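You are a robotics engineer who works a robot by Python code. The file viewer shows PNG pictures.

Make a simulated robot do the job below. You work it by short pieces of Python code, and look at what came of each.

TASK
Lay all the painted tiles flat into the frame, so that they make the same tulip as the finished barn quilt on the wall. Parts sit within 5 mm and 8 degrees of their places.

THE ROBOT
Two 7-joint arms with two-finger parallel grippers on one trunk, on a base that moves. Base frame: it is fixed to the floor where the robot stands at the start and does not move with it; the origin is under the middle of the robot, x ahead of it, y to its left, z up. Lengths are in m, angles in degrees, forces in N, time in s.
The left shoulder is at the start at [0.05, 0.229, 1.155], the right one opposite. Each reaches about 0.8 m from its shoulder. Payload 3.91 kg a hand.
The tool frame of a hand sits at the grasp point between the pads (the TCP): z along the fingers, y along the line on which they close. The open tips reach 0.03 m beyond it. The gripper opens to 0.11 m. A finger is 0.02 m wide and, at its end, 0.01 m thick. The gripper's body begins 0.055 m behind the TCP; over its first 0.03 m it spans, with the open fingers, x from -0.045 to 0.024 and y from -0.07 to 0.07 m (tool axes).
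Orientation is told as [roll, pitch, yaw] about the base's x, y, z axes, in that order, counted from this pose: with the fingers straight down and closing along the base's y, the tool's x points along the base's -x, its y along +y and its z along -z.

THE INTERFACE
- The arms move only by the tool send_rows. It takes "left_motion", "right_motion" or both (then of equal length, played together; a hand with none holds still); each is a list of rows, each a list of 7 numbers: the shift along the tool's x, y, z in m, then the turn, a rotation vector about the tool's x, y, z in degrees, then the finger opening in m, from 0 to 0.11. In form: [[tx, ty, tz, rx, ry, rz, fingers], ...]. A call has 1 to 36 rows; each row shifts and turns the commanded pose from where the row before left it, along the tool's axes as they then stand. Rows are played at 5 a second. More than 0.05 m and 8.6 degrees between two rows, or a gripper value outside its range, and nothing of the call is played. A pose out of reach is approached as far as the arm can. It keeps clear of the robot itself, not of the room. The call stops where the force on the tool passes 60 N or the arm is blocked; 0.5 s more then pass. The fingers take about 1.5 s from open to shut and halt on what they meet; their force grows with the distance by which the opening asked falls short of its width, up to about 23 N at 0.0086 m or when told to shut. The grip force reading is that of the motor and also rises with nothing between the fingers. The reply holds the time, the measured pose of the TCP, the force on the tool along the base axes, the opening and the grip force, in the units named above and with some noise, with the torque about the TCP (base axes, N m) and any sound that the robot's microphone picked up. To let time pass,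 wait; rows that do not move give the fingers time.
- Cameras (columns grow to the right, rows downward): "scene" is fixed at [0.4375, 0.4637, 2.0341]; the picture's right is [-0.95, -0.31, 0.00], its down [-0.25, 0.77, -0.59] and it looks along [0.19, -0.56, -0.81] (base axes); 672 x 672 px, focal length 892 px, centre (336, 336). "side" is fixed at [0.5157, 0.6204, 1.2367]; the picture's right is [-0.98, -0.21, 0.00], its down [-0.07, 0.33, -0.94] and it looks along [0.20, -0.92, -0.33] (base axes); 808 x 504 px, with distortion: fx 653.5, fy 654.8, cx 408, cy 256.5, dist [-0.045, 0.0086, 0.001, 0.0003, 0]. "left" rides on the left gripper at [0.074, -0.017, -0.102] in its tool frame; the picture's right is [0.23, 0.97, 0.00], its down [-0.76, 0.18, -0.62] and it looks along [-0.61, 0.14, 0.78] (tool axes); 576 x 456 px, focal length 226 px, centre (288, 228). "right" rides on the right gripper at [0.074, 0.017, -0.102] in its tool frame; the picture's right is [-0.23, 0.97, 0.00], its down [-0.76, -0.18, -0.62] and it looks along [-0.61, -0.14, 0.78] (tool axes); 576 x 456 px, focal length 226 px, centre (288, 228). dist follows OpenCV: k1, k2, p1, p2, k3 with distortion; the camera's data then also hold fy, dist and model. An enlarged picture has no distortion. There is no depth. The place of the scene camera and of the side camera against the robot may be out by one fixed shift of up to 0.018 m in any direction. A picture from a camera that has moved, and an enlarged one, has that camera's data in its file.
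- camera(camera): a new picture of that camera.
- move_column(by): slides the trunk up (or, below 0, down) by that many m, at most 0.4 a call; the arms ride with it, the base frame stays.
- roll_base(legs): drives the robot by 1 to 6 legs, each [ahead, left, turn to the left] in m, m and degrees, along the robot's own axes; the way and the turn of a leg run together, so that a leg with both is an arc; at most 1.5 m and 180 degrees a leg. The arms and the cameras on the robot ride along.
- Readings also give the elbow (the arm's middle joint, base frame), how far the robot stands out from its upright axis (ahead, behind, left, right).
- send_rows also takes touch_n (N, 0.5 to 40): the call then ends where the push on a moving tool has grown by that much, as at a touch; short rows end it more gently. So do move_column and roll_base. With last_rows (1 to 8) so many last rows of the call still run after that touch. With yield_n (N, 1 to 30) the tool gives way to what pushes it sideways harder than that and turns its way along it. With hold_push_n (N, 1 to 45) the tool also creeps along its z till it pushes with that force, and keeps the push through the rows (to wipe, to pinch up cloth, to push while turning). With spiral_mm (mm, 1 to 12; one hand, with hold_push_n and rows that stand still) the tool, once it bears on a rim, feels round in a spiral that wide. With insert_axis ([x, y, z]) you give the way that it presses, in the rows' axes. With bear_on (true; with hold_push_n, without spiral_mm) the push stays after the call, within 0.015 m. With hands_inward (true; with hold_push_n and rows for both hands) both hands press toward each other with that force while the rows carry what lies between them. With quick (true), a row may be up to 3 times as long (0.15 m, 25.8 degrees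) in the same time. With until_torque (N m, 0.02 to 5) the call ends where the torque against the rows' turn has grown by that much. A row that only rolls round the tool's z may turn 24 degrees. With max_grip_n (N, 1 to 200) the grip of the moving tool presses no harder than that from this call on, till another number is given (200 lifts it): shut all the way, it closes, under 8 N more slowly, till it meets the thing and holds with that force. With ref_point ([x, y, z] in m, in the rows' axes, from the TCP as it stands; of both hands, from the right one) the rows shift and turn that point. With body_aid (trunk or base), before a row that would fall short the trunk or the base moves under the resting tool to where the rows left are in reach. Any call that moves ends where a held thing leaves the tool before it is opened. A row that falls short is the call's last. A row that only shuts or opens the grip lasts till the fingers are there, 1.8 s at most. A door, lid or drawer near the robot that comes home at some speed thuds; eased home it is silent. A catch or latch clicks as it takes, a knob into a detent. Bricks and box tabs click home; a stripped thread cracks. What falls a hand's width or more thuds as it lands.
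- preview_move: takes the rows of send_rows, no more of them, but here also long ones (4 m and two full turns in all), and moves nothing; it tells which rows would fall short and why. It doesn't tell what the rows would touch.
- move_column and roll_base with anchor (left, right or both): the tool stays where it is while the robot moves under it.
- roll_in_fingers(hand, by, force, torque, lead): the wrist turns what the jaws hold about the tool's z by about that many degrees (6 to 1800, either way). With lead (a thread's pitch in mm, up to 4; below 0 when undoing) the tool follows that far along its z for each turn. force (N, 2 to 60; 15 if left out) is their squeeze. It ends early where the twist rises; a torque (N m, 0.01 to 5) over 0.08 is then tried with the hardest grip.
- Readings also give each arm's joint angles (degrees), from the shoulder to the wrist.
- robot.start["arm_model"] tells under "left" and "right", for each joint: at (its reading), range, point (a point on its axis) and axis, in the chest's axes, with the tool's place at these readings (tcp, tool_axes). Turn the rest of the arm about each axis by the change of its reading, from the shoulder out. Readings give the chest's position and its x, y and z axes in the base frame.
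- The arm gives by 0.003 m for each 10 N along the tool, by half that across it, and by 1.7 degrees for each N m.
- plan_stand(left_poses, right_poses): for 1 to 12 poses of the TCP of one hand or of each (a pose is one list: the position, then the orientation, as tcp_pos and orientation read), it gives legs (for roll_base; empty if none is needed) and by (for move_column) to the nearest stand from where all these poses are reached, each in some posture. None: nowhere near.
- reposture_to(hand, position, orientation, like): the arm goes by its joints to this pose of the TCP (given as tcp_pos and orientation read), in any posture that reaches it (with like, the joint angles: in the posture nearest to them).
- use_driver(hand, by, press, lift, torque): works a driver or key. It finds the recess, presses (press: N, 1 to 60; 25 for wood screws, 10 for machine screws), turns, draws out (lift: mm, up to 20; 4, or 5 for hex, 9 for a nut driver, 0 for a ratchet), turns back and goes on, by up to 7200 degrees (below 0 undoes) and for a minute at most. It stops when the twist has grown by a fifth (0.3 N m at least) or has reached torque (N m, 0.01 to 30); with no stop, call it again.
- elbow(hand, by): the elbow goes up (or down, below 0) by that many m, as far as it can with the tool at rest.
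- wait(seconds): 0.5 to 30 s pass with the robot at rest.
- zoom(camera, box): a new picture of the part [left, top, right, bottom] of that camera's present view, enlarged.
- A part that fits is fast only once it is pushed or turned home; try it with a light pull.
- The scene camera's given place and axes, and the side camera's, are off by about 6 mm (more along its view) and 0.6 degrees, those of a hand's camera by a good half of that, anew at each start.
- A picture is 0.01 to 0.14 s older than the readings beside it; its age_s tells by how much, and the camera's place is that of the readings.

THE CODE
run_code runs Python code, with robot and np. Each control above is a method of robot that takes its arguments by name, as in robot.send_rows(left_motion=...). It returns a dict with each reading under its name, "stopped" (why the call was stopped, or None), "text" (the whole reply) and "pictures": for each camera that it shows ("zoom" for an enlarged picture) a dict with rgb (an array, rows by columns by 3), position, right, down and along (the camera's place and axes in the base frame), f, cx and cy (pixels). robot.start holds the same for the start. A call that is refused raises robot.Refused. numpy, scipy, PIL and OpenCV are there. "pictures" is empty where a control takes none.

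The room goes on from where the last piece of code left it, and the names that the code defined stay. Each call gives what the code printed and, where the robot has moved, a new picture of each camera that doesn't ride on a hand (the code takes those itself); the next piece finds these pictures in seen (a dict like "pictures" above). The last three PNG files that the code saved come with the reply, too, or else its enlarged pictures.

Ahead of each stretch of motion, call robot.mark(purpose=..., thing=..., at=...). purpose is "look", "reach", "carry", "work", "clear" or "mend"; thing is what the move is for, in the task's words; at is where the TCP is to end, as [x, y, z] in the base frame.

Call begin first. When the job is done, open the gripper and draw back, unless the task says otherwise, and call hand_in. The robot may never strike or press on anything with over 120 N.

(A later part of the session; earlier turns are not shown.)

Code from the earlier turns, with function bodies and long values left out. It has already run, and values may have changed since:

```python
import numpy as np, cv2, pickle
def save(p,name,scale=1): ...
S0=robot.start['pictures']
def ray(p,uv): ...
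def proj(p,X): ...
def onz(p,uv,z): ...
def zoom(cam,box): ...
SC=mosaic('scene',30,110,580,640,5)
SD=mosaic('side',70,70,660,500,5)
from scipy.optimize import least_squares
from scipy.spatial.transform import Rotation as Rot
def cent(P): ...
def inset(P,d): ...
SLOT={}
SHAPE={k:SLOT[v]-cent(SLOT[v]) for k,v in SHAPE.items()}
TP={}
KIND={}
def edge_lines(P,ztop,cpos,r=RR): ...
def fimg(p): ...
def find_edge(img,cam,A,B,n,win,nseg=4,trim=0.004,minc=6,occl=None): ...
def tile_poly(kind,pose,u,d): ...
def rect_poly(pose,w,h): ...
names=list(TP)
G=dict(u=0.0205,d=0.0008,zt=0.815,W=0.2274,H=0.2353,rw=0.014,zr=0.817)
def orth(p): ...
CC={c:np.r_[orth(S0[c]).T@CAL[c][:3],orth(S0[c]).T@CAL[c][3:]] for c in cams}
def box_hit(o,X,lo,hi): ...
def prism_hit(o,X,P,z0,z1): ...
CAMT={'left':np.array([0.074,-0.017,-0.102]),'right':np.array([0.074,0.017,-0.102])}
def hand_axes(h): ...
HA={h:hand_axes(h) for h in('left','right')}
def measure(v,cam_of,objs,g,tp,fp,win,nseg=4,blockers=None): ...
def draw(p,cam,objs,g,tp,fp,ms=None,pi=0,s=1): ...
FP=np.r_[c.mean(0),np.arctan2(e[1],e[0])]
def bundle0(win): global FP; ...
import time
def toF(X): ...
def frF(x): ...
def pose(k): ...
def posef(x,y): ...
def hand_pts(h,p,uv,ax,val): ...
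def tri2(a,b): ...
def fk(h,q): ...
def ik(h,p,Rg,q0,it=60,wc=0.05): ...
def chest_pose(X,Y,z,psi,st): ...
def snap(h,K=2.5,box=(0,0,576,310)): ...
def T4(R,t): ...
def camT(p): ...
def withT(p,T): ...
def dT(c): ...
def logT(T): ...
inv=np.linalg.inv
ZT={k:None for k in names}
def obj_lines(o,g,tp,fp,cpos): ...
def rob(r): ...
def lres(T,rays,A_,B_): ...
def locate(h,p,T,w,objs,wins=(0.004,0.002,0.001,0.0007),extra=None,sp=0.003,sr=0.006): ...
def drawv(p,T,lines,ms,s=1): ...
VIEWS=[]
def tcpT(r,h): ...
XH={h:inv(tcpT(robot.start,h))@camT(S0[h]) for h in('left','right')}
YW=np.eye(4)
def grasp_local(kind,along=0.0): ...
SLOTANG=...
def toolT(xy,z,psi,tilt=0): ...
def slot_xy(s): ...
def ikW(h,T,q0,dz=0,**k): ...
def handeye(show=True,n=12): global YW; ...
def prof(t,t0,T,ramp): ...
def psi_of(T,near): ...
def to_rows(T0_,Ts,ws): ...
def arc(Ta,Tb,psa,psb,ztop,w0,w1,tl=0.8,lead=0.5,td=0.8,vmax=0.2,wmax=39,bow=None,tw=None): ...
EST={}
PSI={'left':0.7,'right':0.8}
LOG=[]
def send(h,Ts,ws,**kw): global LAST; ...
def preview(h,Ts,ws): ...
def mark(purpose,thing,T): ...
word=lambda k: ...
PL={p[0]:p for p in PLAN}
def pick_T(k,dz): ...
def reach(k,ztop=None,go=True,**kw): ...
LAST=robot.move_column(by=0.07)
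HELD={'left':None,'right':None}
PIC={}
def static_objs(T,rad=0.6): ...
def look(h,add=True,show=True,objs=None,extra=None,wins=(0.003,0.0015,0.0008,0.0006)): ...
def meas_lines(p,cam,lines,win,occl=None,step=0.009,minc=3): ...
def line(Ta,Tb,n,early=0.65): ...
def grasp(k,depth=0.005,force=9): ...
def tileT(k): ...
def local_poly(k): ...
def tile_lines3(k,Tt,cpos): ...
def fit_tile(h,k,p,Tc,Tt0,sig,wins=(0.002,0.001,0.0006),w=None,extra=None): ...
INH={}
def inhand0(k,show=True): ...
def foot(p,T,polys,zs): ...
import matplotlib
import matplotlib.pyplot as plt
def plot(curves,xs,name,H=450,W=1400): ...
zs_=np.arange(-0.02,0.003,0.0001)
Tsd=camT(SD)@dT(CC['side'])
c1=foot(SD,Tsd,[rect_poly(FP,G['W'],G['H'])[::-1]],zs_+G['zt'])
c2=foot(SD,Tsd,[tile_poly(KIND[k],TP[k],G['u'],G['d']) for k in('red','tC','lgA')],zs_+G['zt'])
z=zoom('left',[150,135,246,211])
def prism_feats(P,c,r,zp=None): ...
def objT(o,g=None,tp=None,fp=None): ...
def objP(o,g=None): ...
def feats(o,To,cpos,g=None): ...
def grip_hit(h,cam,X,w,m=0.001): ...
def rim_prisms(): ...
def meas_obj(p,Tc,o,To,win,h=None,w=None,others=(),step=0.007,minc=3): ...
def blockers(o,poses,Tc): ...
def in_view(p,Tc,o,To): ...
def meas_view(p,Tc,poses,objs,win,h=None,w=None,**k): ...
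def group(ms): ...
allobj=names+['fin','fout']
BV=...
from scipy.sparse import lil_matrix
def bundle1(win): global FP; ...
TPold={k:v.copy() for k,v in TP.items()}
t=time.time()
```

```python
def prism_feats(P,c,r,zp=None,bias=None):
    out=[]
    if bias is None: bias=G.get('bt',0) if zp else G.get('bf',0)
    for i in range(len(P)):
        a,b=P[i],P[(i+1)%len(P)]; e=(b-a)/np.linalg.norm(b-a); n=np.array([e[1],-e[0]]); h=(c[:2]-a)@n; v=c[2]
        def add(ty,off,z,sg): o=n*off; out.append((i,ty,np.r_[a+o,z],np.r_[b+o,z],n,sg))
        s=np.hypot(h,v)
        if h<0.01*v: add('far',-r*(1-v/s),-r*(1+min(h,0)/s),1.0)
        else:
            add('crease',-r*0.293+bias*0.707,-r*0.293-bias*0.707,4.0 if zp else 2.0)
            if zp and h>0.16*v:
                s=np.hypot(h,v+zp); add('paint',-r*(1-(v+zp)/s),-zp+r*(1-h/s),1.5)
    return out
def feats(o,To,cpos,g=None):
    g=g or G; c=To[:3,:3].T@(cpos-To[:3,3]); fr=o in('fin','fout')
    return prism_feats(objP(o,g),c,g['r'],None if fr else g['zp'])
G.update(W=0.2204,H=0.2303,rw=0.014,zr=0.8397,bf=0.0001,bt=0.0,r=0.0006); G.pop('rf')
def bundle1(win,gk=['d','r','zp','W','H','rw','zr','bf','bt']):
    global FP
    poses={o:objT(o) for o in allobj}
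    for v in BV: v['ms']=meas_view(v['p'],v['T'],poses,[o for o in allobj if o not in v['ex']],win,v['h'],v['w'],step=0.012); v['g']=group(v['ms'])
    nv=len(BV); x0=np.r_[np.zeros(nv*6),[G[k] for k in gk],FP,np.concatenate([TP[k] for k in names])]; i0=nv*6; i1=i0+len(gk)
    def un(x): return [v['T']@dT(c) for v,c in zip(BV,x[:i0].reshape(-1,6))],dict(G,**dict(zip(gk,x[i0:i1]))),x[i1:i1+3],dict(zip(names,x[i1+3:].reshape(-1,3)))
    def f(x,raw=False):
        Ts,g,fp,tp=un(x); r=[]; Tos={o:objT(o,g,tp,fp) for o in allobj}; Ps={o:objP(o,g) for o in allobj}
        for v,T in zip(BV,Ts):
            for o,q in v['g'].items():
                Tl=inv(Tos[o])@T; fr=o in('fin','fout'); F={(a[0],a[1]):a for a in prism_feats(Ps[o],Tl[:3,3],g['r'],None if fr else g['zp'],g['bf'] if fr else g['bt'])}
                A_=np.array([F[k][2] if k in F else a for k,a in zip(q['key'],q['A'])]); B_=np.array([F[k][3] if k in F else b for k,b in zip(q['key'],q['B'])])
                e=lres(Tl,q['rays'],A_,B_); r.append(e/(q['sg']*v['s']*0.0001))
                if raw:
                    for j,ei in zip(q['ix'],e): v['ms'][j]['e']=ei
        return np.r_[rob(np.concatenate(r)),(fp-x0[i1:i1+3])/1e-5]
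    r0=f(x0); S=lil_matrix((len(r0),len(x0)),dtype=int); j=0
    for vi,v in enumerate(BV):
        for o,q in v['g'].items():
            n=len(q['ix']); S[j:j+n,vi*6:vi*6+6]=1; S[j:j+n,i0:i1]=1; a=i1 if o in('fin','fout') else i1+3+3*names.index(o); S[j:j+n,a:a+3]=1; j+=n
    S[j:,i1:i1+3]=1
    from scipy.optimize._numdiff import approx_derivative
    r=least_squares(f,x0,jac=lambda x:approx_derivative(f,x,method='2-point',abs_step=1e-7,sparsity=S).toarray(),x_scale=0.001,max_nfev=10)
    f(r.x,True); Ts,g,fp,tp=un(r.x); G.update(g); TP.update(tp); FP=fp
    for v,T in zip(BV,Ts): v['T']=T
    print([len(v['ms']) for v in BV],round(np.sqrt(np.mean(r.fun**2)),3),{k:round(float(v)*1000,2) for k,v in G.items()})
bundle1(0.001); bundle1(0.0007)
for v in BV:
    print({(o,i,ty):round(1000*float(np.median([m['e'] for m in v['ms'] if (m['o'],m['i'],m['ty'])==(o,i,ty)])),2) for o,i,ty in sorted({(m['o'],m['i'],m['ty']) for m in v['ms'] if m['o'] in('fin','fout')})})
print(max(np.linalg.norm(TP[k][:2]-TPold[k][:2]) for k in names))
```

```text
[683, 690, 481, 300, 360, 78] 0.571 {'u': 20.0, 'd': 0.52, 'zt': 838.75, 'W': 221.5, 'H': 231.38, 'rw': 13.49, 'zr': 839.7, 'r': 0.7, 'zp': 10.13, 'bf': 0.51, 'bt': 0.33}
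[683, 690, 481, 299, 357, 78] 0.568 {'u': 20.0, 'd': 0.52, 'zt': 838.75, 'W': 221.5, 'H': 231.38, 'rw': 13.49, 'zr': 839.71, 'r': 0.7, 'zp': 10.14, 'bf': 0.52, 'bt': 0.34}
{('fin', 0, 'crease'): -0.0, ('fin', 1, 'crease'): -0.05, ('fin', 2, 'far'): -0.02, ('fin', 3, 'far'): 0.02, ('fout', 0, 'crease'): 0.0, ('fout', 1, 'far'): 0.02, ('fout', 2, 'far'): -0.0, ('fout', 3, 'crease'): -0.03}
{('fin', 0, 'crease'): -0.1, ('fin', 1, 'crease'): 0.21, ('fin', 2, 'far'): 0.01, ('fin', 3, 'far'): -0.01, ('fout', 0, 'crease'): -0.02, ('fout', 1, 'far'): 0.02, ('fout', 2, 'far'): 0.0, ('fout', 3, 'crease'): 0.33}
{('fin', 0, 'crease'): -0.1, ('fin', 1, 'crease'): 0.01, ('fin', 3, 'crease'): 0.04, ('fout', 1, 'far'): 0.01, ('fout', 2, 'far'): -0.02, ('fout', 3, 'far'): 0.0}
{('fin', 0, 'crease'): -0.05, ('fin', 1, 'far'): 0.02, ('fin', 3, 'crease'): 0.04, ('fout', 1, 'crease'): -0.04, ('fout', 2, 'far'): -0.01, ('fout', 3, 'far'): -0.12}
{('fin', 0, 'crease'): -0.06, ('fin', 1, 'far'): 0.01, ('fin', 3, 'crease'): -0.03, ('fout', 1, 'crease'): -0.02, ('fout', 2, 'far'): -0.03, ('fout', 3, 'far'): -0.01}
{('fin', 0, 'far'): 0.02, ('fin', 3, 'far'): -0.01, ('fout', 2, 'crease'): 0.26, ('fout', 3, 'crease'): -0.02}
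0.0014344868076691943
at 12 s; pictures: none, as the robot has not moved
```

```python
from scipy.optimize._numdiff import approx_derivative
FIX={'scene':BV[0]['T'].copy(),'side':BV[1]['T'].copy()}
VIEWS[0]['Tv']=BV[2]['T']; VIEWS[1]['Tv']=BV[3]['T']; VIEWS[5]['Tv']=BV[4]['T']; VIEWS[7]['Tv']=BV[5]['T']; PIC['left']['T']=BV[5]['T']
for i in(2,3): VIEWS[i]['wt']=0.2
for i in(4,6): VIEWS[i]['wt']=0.6
handeye()
POSE={o:objT(o) for o in allobj}; PLACED=[]; FRESH=set()
def arm_caps():
    caps=[]; C=YW@T4(np.array(LAST['chest axes']).T,LAST['chest position'])
    for h in('left','right'):
        x,R,ax,pt=fk(h,LAST[h+'_joint angles']); P=pt@C[:3,:3].T+C[:3,3]; Tt=EST[h]; f=lambda v:(Tt@np.r_[v,1])[:3]; w=LAST[h+'_width']/2+0.007
        caps+=[(P[1],P[1]+1e-3,0.12),(P[1],P[3],0.075),(P[3],P[5],0.07),(P[5],f([0,0,-0.11]),0.062),(f([-0.005,-0.035,-0.085]),f([-0.005,0.035,-0.085]),0.05),(f([0,0,-0.125]),f(CAMT[h]+[0.008,0,-0.005]),0.028)]
        caps+=[(f([0,s*w,-0.06]),f([0,s*w,0.022]),0.016) for s in(-1,1)]
    return caps
def cap_hit(o,X,caps):
    for a,b,r in caps:
        S=a+np.linspace(0,1,12)[:,None]*(b-a); d=X-o; d/=np.linalg.norm(d); v=S-o; t=v@d
        if (np.linalg.norm(v-t[:,None]*d,axis=1)<r).any(): return True
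    return False
def fixed_pic(c,ctr,rad=0.075,K=5):
    base=S0[c]; H,W=base['rgb'].shape[:2]; uv=proj(withT(base,FIX[c]),ctr)[0]; bw,bh=int(W/K),int(H/K)
    x=int(np.clip(uv[0]-bw/2,0,W-bw)); y=int(np.clip(uv[1]-bh/2,0,H-bh)); return zoom(c,[x,y,x+bw,y+bh])
def solve(views,free,wins,held=None,objs=None):
    """views: dict(p,T,h,w,s,sig); free: {object: sigmas}; held: (tile, pose in view 0's camera, sigmas)"""
    P0={o:POSE[o].copy() for o in free}; V0_=[v['T'].copy() for v in views]; fo=list(free); caps=arm_caps(); nv=len(views)
    for win in wins:
        for v in views:
            ms=meas_view(v['p'],v['T'],POSE,objs or allobj,win,v['h'],v['w'],step=v.get('step',0.007))
            if not v['h']: ms=[m for m in ms if not cap_hit(v['T'][:3,3],onz(withT(v['p'],v['T']),m['uv'],POSE[m['o']][2,3])[0],caps)]
            v['ms']=ms; v['g']=group(ms)
        s0=max(0.0001,win/8); idx=lambda o:fo.index('fin' if o=='fout' else o) if ('fin' if o=='fout' else o) in fo else None
        def f(x,raw=False):
            x=x.reshape(-1,6); Tv=[v['T']@dT(c) for v,c in zip(views,x)]; To={o:POSE[o]@dT(c) for o,c in zip(fo,x[nv:])}; r=[]
            if 'fin' in To: To['fout']=To['fin']
            for v,T in zip(views,Tv):
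                for o,q in v['g'].items():
                    e=lres(inv(To.get(o,POSE[o]))@T,q['rays'],q['A'],q['B']); r.append(e/(q['sg']*v['s']*s0))
                    if raw:
                        for j,ei in zip(q['ix'],e): v['ms'][j]['e']=ei
            pr=[logT(inv(T0_)@T)/v['sig'] for v,T,T0_ in zip(views,Tv,V0_)]
            pr+=[logT(inv(Tv[0]@held[1] if held and o==held[0] else P0[o])@To[o])/free[o] for o in fo]
            return np.r_[rob(np.concatenate(r)),np.concatenate(pr)]
        x0=np.zeros(6*(nv+len(fo))); n=len(f(x0)); S=lil_matrix((n,len(x0)),dtype=int); j=0
        for vi,v in enumerate(views):
            for o,q in v['g'].items():
                m=len(q['ix']); S[j:j+m,vi*6:vi*6+6]=1
                if idx(o) is not None: S[j:j+m,(nv+idx(o))*6:(nv+idx(o))*6+6]=1
                j+=m
        for b in range(nv+len(fo)):
            S[j:j+6,b*6:b*6+6]=1
            if b>=nv and held and fo[b-nv]==held[0]: S[j:j+6,:6]=1
            j+=6
        r=least_squares(f,x0,jac=lambda x:approx_derivative(f,x,method='2-point',abs_step=1e-7,sparsity=S).toarray(),x_scale=0.001,max_nfev=12)
        f(r.x,True); x=r.x.reshape(-1,6)
        for v,c in zip(views,x): v['T']=v['T']@dT(c)
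        for o,c in zip(fo,x[nv:]): POSE[o]=POSE[o]@dT(c)
        POSE['fout']=POSE['fin']
    sd=np.sqrt(np.diag(np.linalg.pinv(r.jac.T@r.jac))).reshape(-1,6)
    return {o:logT(inv(P0[o])@POSE[o]) for o in fo},dict(zip(fo,sd[nv:]))
def drawp(v,s=1):
    p,T=v['p'],v['T']; L_=[]
    for o in {m['o'] for m in v['ms']}:
        R,t=POSE[o][:3,:3],POSE[o][:3,3]; L_+=[(R@a+t,R@b+t,n,0) for i,ty,a,b,n,sg in feats(o,POSE[o],T[:3,3]) if ty!='paint']
    im=cv2.resize(np.ascontiguousarray(p['rgb']),None,fx=s,fy=s,interpolation=cv2.INTER_CUBIC); im2=drawv(p,T,L_,v['ms'],s)
    return cv2.addWeighted(im,0.45,im2,0.55,0)
mm=lambda d:'%s mm %s deg'%((d[:3]*1000).round(2),np.degrees(d[3:]).round(2))
flat=lambda s,a:np.array([s,s,1e-5,1e-4,1e-4,a])
def look(h,mode=None,show=True,fixed=False,add=True,wins=(0.003,0.0015,0.0008,0.0006)):
    """mode 'table': the gripped tile still lies on the table"""
    p=snap(h); Tt=tcpT(LAST,h); T0_=YW@Tt@XH[h]; k=HELD[h]
    v=dict(p=p,T=T0_,h=h,w=LAST[h+'_width'],s=0.8,sig=np.array([0.002]*3+[0.004]*3)); views=[v]
    still=[o for o in allobj if o not in HELD.values() and np.linalg.norm(POSE[o][:2,3]-T0_[:2,3])<0.45]
    if k and mode!='table': POSE[k]=T0_@INH[k]
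    solve(views,{},wins[:2],objs=[o for o in still if o not in FRESH]); v['sig']=np.array([0.002]*3+[0.004]*3)
    free={o:flat(0.0012,0.02) if o in FRESH else flat(0.0002,0.002) for o in PLACED}; free['fin']=flat(0.00015,0.0008); held=None
    if k and mode=='table': free[k]=np.array([0.002,0.002,0.0001,0.002,0.002,0.05])
    elif k: POSE[k]=v['T']@INH[k]; free[k]=np.array([0.0004,0.0004,0.0002,0.004,0.004,0.006]); held=(k,INH[k])
    if fixed:
        for c in('scene','side'): views.append(dict(p=fixed_pic(c,EST[h][:3,3]+EST[h][:3,2]*0.03),T=FIX[c].copy(),h=None,w=None,s=1.3,sig=np.array([5e-5]*3+[5e-5]*3)))
    mv,sd=solve(views,free,(0.003,)+wins[1:] if mode=='table' else wins[1:],held,still+([k] if k else []))
    Tn=v['T']@inv(XH[h]); print('look',h,[len(u['ms']) for u in views],'med %.3f'%(1000*np.median([abs(m['e']) for m in v['ms']])),'| vs aim',mm(logT(inv(EST[h])@Tn)),'| vs reading',mm(logT(inv(YW@Tt)@Tn)))
    if k:
        new=inv(v['T'])@POSE[k]; print('  held',k,sum(m['o']==k for m in v['ms']),'moved' if mode=='table' else 'slip',mm(mv[k] if mode=='table' else logT(inv(INH[k])@new)),'centre in tool',((inv(Tn)@POSE[k])[:3,3]*1000).round(2),'sd',(sd[k]*1000).round(2)); INH[k]=new
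    for o in free:
        if o!=k and (np.linalg.norm(mv[o][:2])>0.0002 or abs(mv[o][5])>0.004): print('  shifted',o,mm(mv[o]))
        if o in FRESH and sd[o][:2].max()<0.0002 and sd[o][5]<0.004: FRESH.discard(o)
    if add: VIEWS.append(dict(h=h,Tr=camT(p),Tv=v['T'],Tt=Tt,wt=1))
    EST[h]=Tn; PIC[h]=v; PIC['views']=views
    if show: save(drawp(v),h+'.png')
    return v
t=time.time(); EST['left']=BV[5]['T']@inv(XH['left']); look('left','table',fixed=True,add=False); print(time.time()-t)
save(drawp(PIC['views'][2],2),'a.png')
```

```text
{'left': array([ 0.0759, -0.0169, -0.0999]), 'right': array([ 0.0674,  0.0164, -0.0936])} W-B [-1.9  1.7  4.3  0.  -0.  -1.5]
left [ 0.3  0.3 -0.4  0.8 -0.7 -0.2]
right [-0.3 -0.2 -0.9 -0.3 -0.4  1.9]
left [-1.1 -0.6  1.8  0.5 -2.  -2.6]
right [ 1.4 -0.7 -3.3 -5.   3.2 -2.3]
left [-1.6 -0.1  1.3  0.8  0.1 -0.3]
right [ 0.2  0.1  1.3 -0.5  0.4  0.3]
left [-0.5  1.6 -0.1  0.2  5.  -0.7]
left [-0.1 -0.3 -0.4 -0.2 -1.  -0.9]
pads [-0.3 -0.8  0.6 -0.3 -0.4 -0.5  0.1  1.4 -0.5 -0.2  0.9  1.3 -0.2 -0.8
 -0.1 -0. ]
look left [156, 2, 183] med 0.043 | vs aim [ 0.07  0.01 -0.08] mm [-0.01  0.01 -0.01] deg | vs reading [-0.   -0.31 -0.46] mm [-0.02 -0.05 -0.07] deg
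  held brA 20 moved [ 0.08 -0.2  -0.02] mm [-0.01 -0.03 -0.07] deg centre in tool [-1.41  0.15 24.69] sd [0.1  0.06 0.07 1.98 1.57 0.89]
10.577523708343506
at 12 s; pictures: left.png, a.png
```

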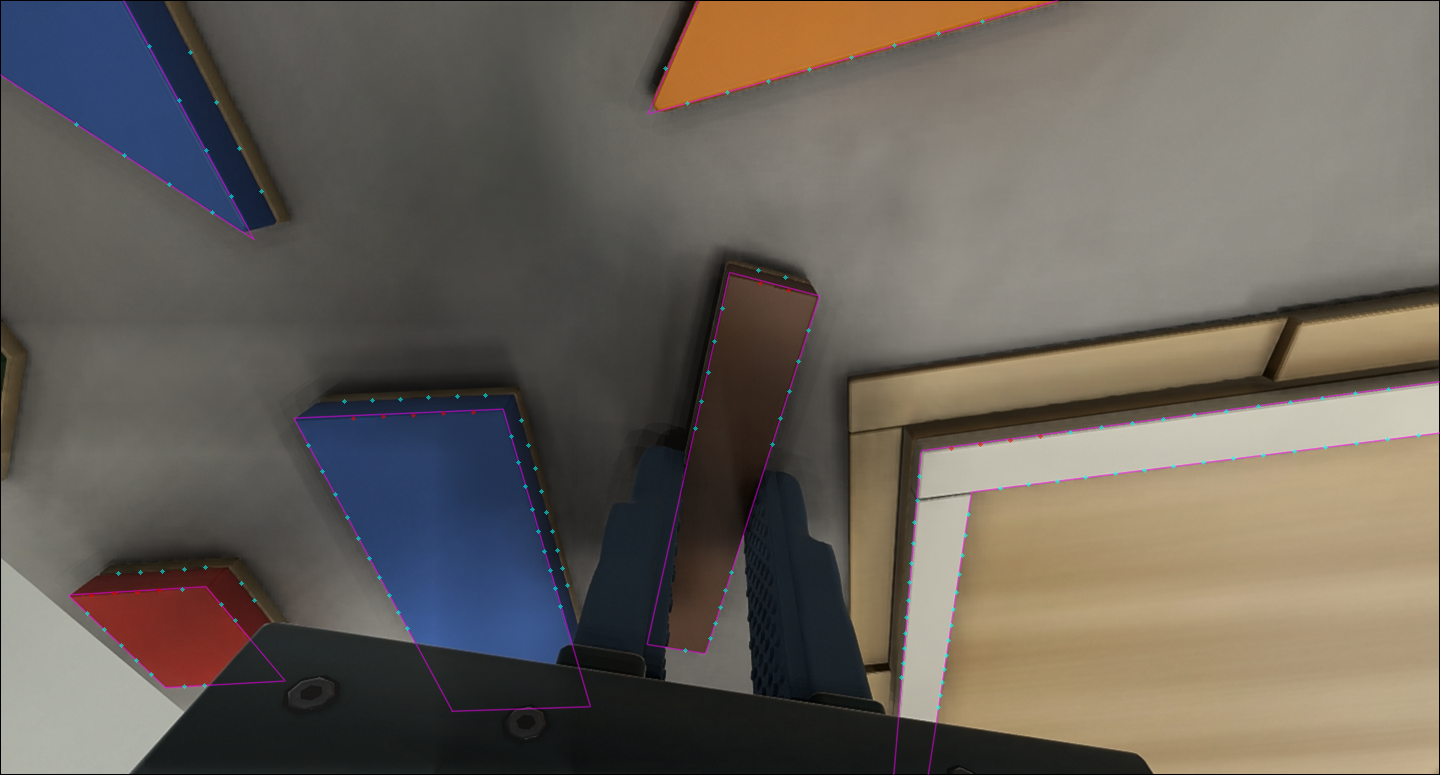

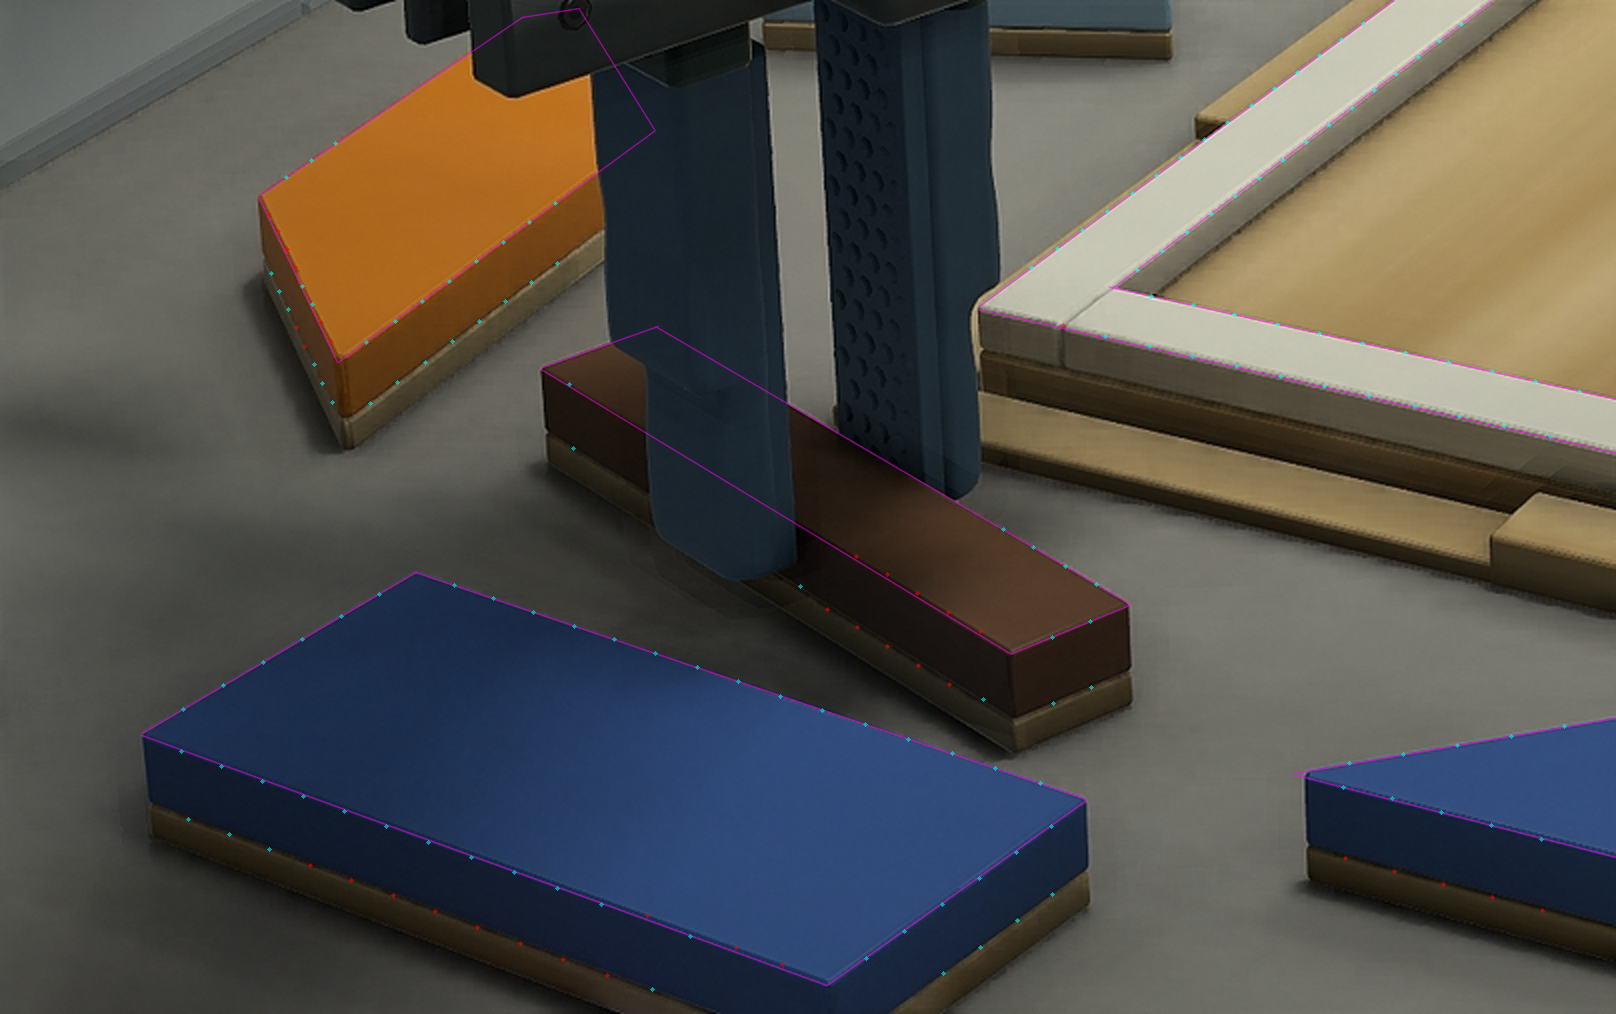

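```python
ZF=0.010
def frameT(): return T4(POSE['fin'][:3,:3],np.r_[POSE['fin'][:2,3],G['zt']+ZF])
def slot_ang(k):
    a=SLOTANG[PL[k][2]]; sym={'brown':180,'rect':180,'stem':180,'red':90}.get(KIND[k],360)
    want=np.degrees(TP[k][2]-FP[2])+PL[k][4]-PL[k][3]; b=want+(a-want+sym/2)%sym-sym/2
    assert abs(b-want)<5,(k,b,want); return np.radians(b)
def slotT(k,off=(0,0,0),dz=0):
    c=cent(SLOT[PL[k][2]])*G['u']; return frameT()@T4(Rot.from_euler('z',slot_ang(k)+off[2]).as_matrix(),[c[0]+off[0],c[1]+off[1],dz])
def tool_for(k,Tt): return Tt@inv(INH[k])@inv(XH[PL[k][1]])
def slot_err(k,T=None):
    M=inv(frameT())@(POSE[k] if T is None else T); c=cent(SLOT[PL[k][2]])*G['u']; a=(np.arctan2(M[1,0],M[0,0])-slot_ang(k)+np.pi)%(2*np.pi)-np.pi
    return np.r_[M[:2,3]-c,a],M[2,3],M[:2,2]
def polyF(k,T=None):
    M=inv(frameT())@(POSE[k] if T is None else T); P=objP(k); return P@M[:2,:2].T+M[:2,3]
def sep(P,Q):
    best=-9
    for X,Y in((P,Q),(Q,P)):
        E=np.roll(X,-1,0)-X; N=np.stack([E[:,1],-E[:,0]],1); N/=np.linalg.norm(N,axis=1)[:,None]; best=max(best,((Y@N.T).min(0)-np.sum(N*X,1)).max())
    return best
def gaps(k,T=None,lim=0.006):
    P=polyF(k,T); g={'rimL':P[:,0].min()+G['W']/2,'rimR':G['W']/2-P[:,0].max(),'rimN':P[:,1].min()+G['H']/2,'rimF':G['H']/2-P[:,1].max()}
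    for o in PLACED:
        if o!=k: g[o]=sep(P,polyF(o))
    return {a:b for a,b in g.items() if b<lim}
def status(k):
    e,z,t=slot_err(k); P=objP(k); M=inv(frameT())@POSE[k]; zz=P@M[2,:2]+M[2,3]
    print('  ',k,'off slot',(e[:2]*1000).round(2),'deg %.2f'%np.degrees(e[2]),'height %.2f..%.2f'%(zz.min()*1000,zz.max()*1000),'gaps',{a:round(float(b)*1000,2) for a,b in gaps(k).items()})
def carry(k,off,ztop=0.915,dz=0.021,go=True,**kw):
    h=PL[k][1]; T=tool_for(k,slotT(k,off,dz)); ps=psi_of(T,PL[k][4]); Ts,ws=arc(EST[h],T,PSI[h],ps,ztop,0,0,**kw)
    pv=preview(h,Ts,ws); print(len(Ts),pv)
    if go and pv.startswith('every row'):
        mark('carry',word(k),tool_for(k,slotT(k))); send(h,Ts,ws); PSI[h]=ps; look(h,fixed=True); status(k)
for k in names: slot_ang(k)
carry('brA',(0.001,0.001,0))
```

```text
15 every row is in reach
left t 15.0 stop None | off mm [-1.7  0.3  1.3] deg [-0.16  0.22 -0.24] | F [0.7, -0.1, 0.1] w 0.019 grip 8.2 | j [  93   14 -125  127 -110   61   26] chest z 1.2246
   ["left joints allow a turn about the tool's z of: [210.0, -180.0]"]
look left [108, 0, 162] med 0.013 | vs aim [-1.73 -0.87 -0.16] mm [-0.15  0.11 -0.2 ] deg | vs reading [ 0.   -1.16 -1.45] mm [ 0.01 -0.1   0.04] deg
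  held brA 16 slip [-0.12 -0.09  0.11] mm [-0.06 -0.06 -0.08] deg centre in tool [-1.3   0.06 24.59] sd [0.18 0.07 0.14 4.   2.72 1.02]
   brA off slot [-0.38  1.86] deg 0.16 height 21.19..21.33 gaps {'rimL': 0.86, 'rimN': 2.91}
at 15 s; pictures: scene, side, left.png
```

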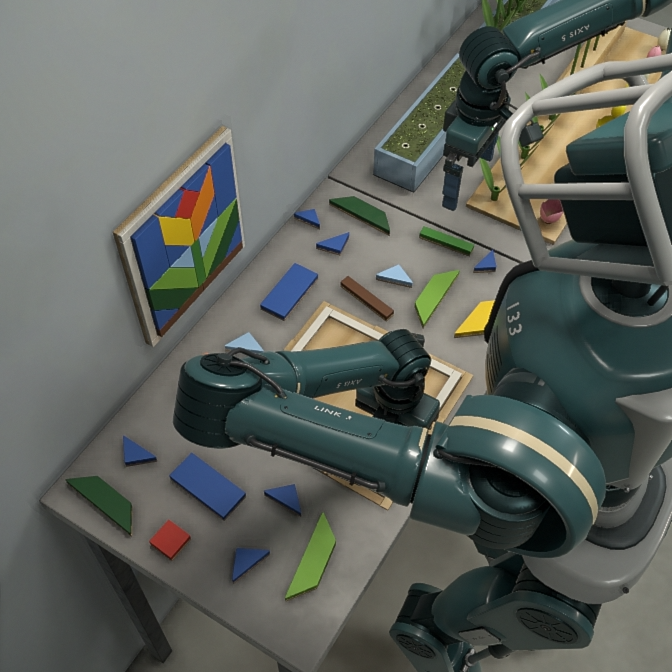

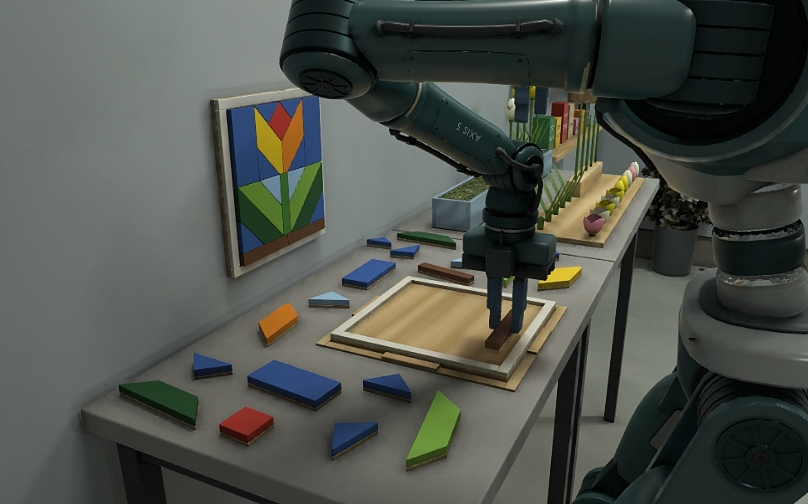

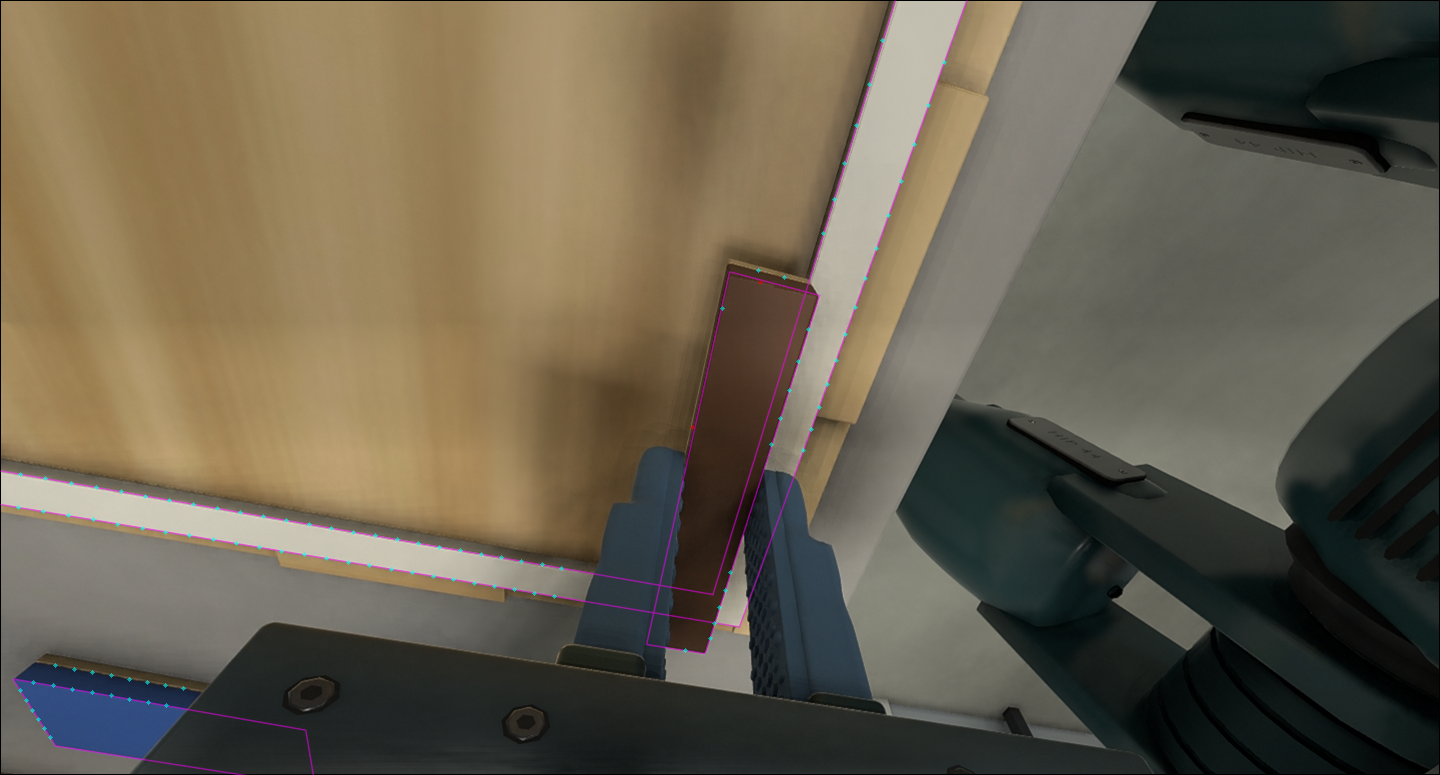

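```python
def lower(k,off,dz,n=5,keep_tilt=True,touch=None,fixed=True,early=0.5):
    h=PL[k][1]; Tt=slotT(k,off,dz)
    if keep_tilt:
        e,z,t=slot_err(k); Tt[:3,:3]=Rot.from_euler('z',off[2]-e[2]).as_matrix()@POSE[k][:3,:3]
    T=tool_for(k,Tt); Ts=line(EST[h],T,n,early); mark('carry',word(k),tool_for(k,slotT(k)))
    r=send(h,Ts,[0]*n,**({'touch_n':touch} if touch else {})); look(h,fixed=fixed); status(k); return r
lower('brA',(0.0003,0.0005,0),0.0015)
```

```text
left t 16.3 stop None | off mm [1.8 1.2 1.5] deg [ 0.29 -0.1  -0.1 ] | F [-0.4, -0.4, -1.0] w 0.019 grip 8.3 | j [  90   13 -126  125 -113   61   28] chest z 1.2246
   ["left joints allow a turn about the tool's z of: [210.0, -190.0]"]
look left [99, 0, 94] med 0.017 | vs aim [0.58 0.68 0.24] mm [ 0.46 -0.17 -0.2 ] deg | vs reading [-1.23 -0.48 -1.24] mm [ 0.18 -0.07 -0.1 ] deg
  held brA 20 slip [ 0.01  0.04 -0.04] mm [-0.03 -0.02  0.01] deg centre in tool [-1.31  0.1  24.62] sd [0.2  0.08 0.15 4.   2.6  1.16]
   brA off slot [0.73 0.05] deg 0.17 height 1.03..1.43 gaps {'rimL': 1.97, 'rimN': 1.1}
at 16 s; pictures: scene, side, left.png
```

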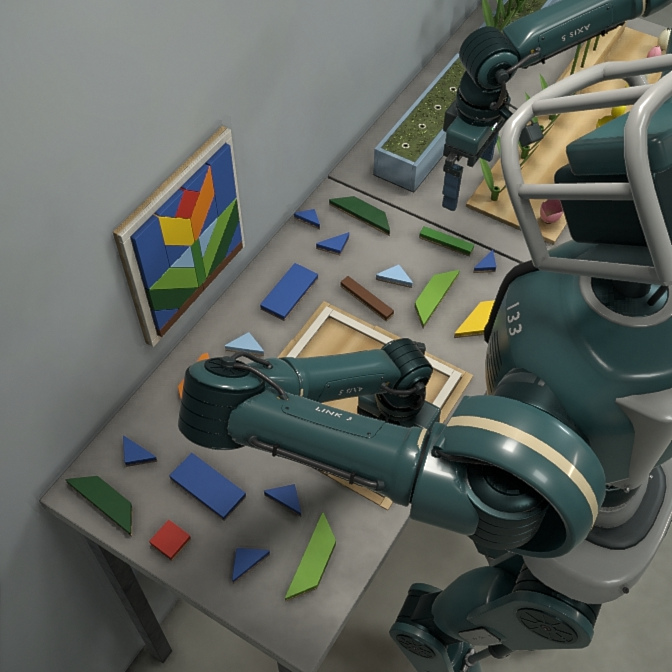

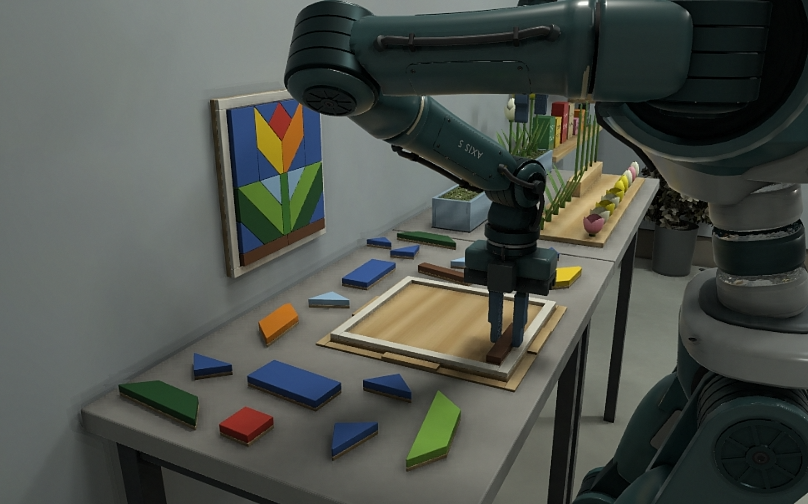

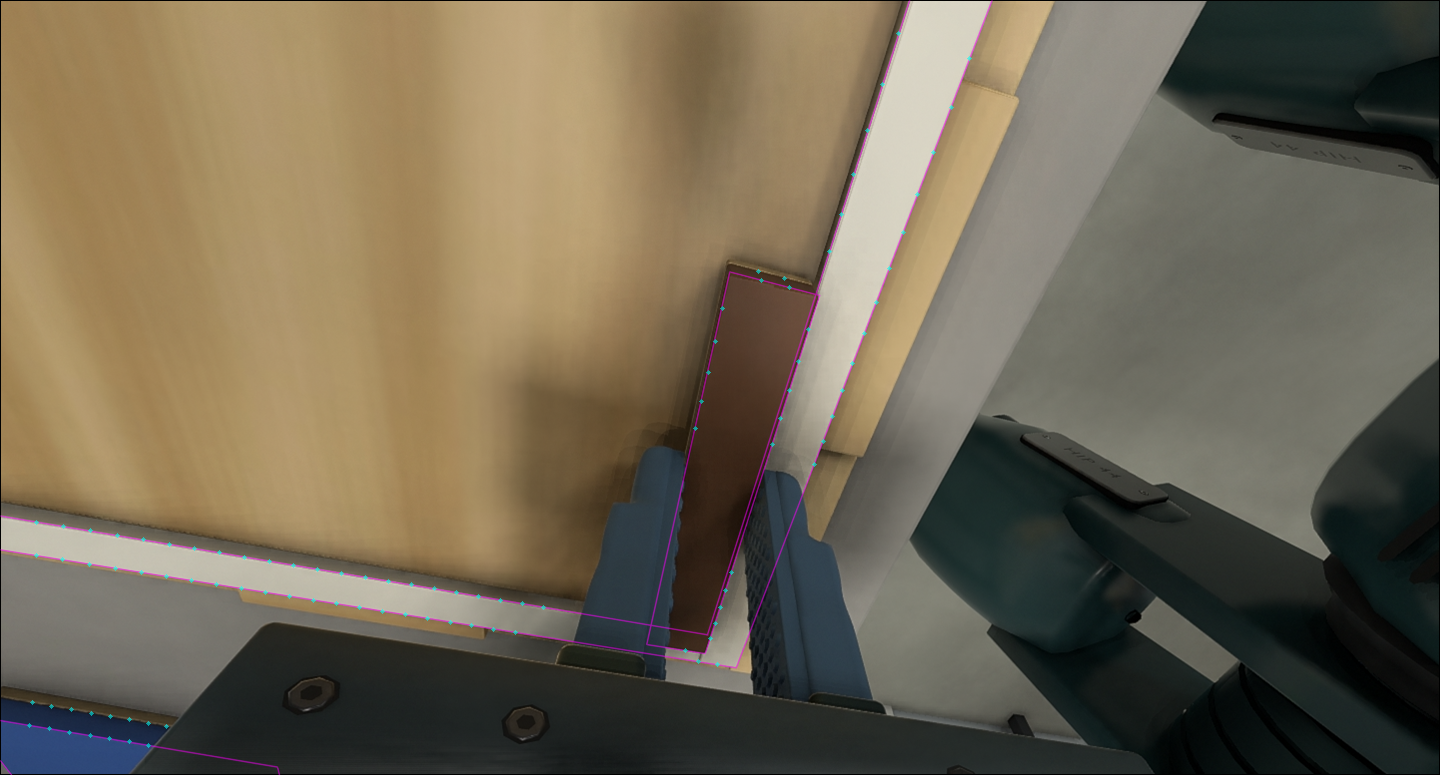

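```python
lower('brA',(-0.0008,-0.0007,0),0.0002,n=2,early=1.0)
for l in LOG: print(l['r']['left_joint angles'],l['r']['left_tcp_pos'],l['r']['left_orientation'],l['r']['chest position'])
```

```text
left t 16.9 stop None | off mm [ 0.2 -0.2 -0.6] deg [ 0.02 -0.03  0.33] | F [0.3, 0.0, -0.6] w 0.019 grip 6.9 | j [  90   13 -126  125 -113   61   27] chest z 1.2246
   ["left joints allow a turn about the tool's z of: [210.0, -190.0]"]
look left [97, 0, 81] med 0.015 | vs aim [ 0.94 -0.2  -0.32] mm [-0.02 -0.01  0.07] deg | vs reading [ 0.73 -0.03  0.27] mm [-0.04  0.02 -0.26] deg
  held brA 20 slip [ 0.01  0.   -0.02] mm [-0.03 -0.01 -0.01] deg centre in tool [-1.32  0.1  24.64] sd [0.2  0.09 0.17 4.   2.83 1.24]
   brA off slot [ 0.11 -0.46] deg -0.10 height 0.28..0.72 gaps {'rimL': 1.36, 'rimN': 0.65}
[93.0, 31.7, -121.4, 91.7, -88.3, 60.3, 36.8] [0.8019, -0.1317, 0.8879] [-0.3, -0.2, 144.8] [0.3015, -0.1866, 1.2227]
[89.2, 30.8, -121.7, 88.2, -89.4, 57.6, 35.1] [0.8045, -0.1313, 0.8587] [0.3, 0.1, 144.7] [0.3015, -0.1865, 1.2227]
[92.7, 14.5, -124.7, 127.2, -109.6, 61.3, 26.2] [0.5567, -0.196, 0.8889] [0.5, 0.3, 76.6] [0.3019, -0.1869, 1.2246]
[89.9, 13.3, -126.4, 125.2, -113.0, 60.9, 27.5] [0.5548, -0.1981, 0.8691] [0.2, 0.1, 76.5] [0.3019, -0.187, 1.2246]
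[89.9, 13.4, -126.5, 125.4, -113.2, 60.9, 27.1] [0.5553, -0.1956, 0.8699] [0.0, 0.0, 76.1] [0.3019, -0.187, 1.2246]
at 17 s; pictures: scene, side, left.png
```

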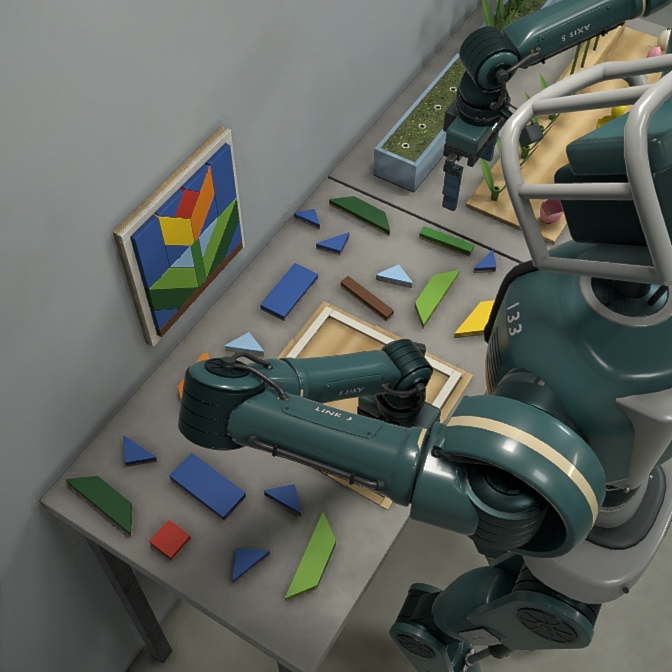

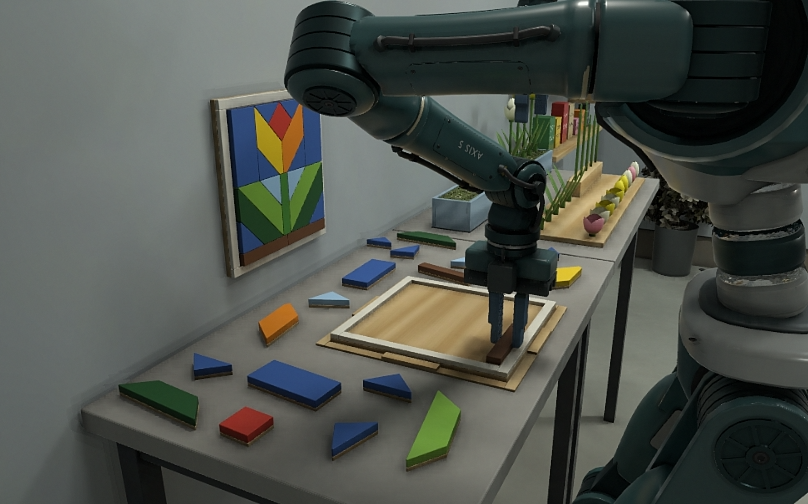

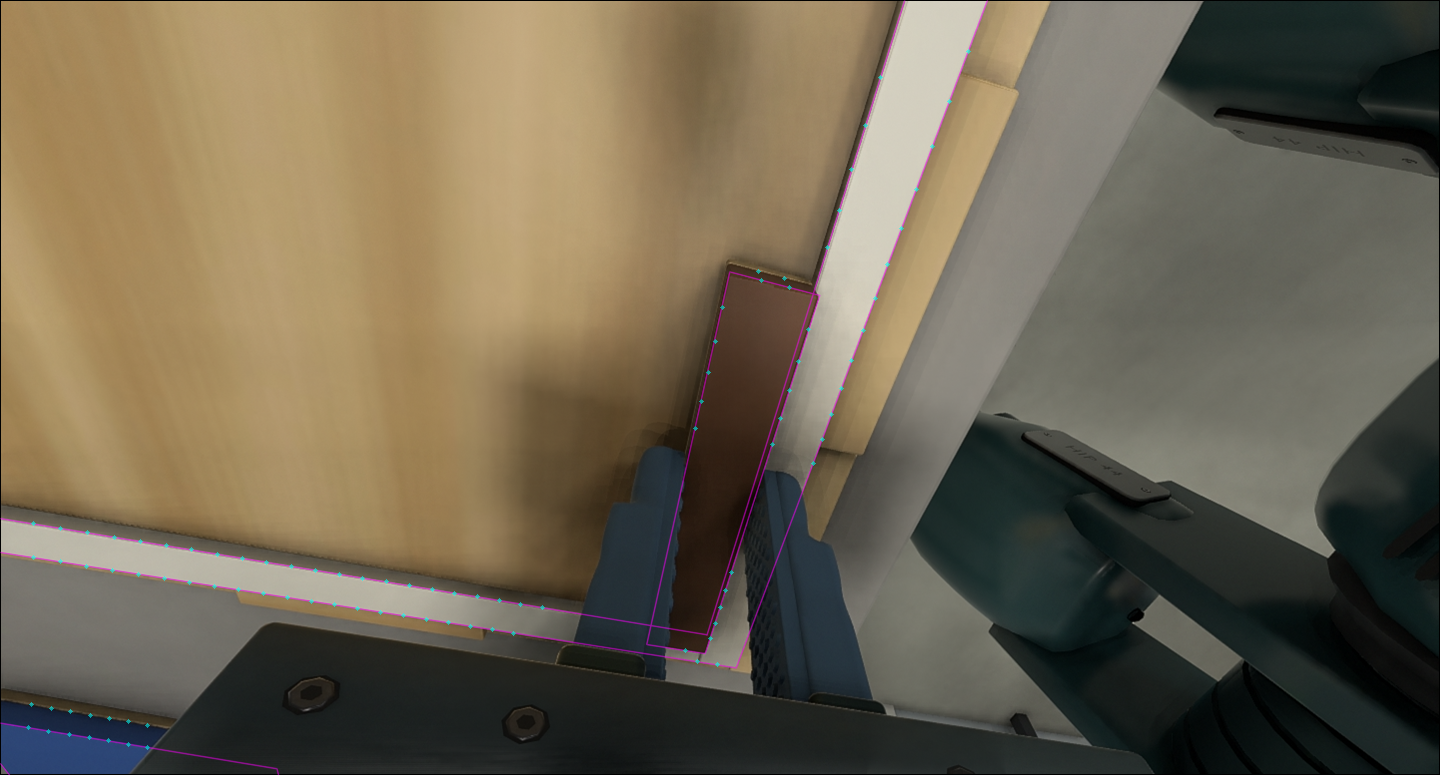

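```python
def release(k,shift=(0,0,0),opening=0.008):
    h=PL[k][1]; w=grasp_local(KIND[k])[1]; d=frameT()[:3,:3]@np.array(shift,float); T=EST[h].copy(); T[:3,3]+=d
    Ts=([T,T] if np.any(d) else [])+[T]; mark('clear',word(k),T)
    send(h,Ts,[0]*(len(Ts)-1)+[w+opening]); HELD[h]=None; settle(k,d); look(h,fixed=True); status(k)
def settle(k,d=np.zeros(3)):
    T=POSE[k]; POSE[k]=T4(Rot.from_euler('z',np.arctan2(T[1,0],T[0,0])).as_matrix(),np.r_[T[:2,3]+d[:2],G['zt']+ZF])
    if k not in PLACED: PLACED.append(k)
    FRESH.add(k)
release('brA',(-0.001,0,-0.0003))
```

```text
left t 17.8 stop None | off mm [ 0.7  1.4 -1. ] deg [ 0.04 -0.02  0.16] | F [0.7, -0.2, 0.1] w 0.0269 grip 0.1 | j [  90   13 -126  126 -113   61   27] chest z 1.2246
   ["left joints allow a turn about the tool's z of: [210.0, -190.0]"]
look left [109, 0, 83] med 0.013 | vs aim [0.38 1.31 0.66] mm [ 0.04 -0.19  0.25] deg | vs reading [-0.32 -0.05  1.63] mm [-0.01 -0.17  0.09] deg
   brA off slot [-0.74 -0.52] deg -0.16 height 0.00..0.00 gaps {'rimL': 0.5, 'rimN': 0.54}
at 18 s; pictures: scene, side, left.png
```

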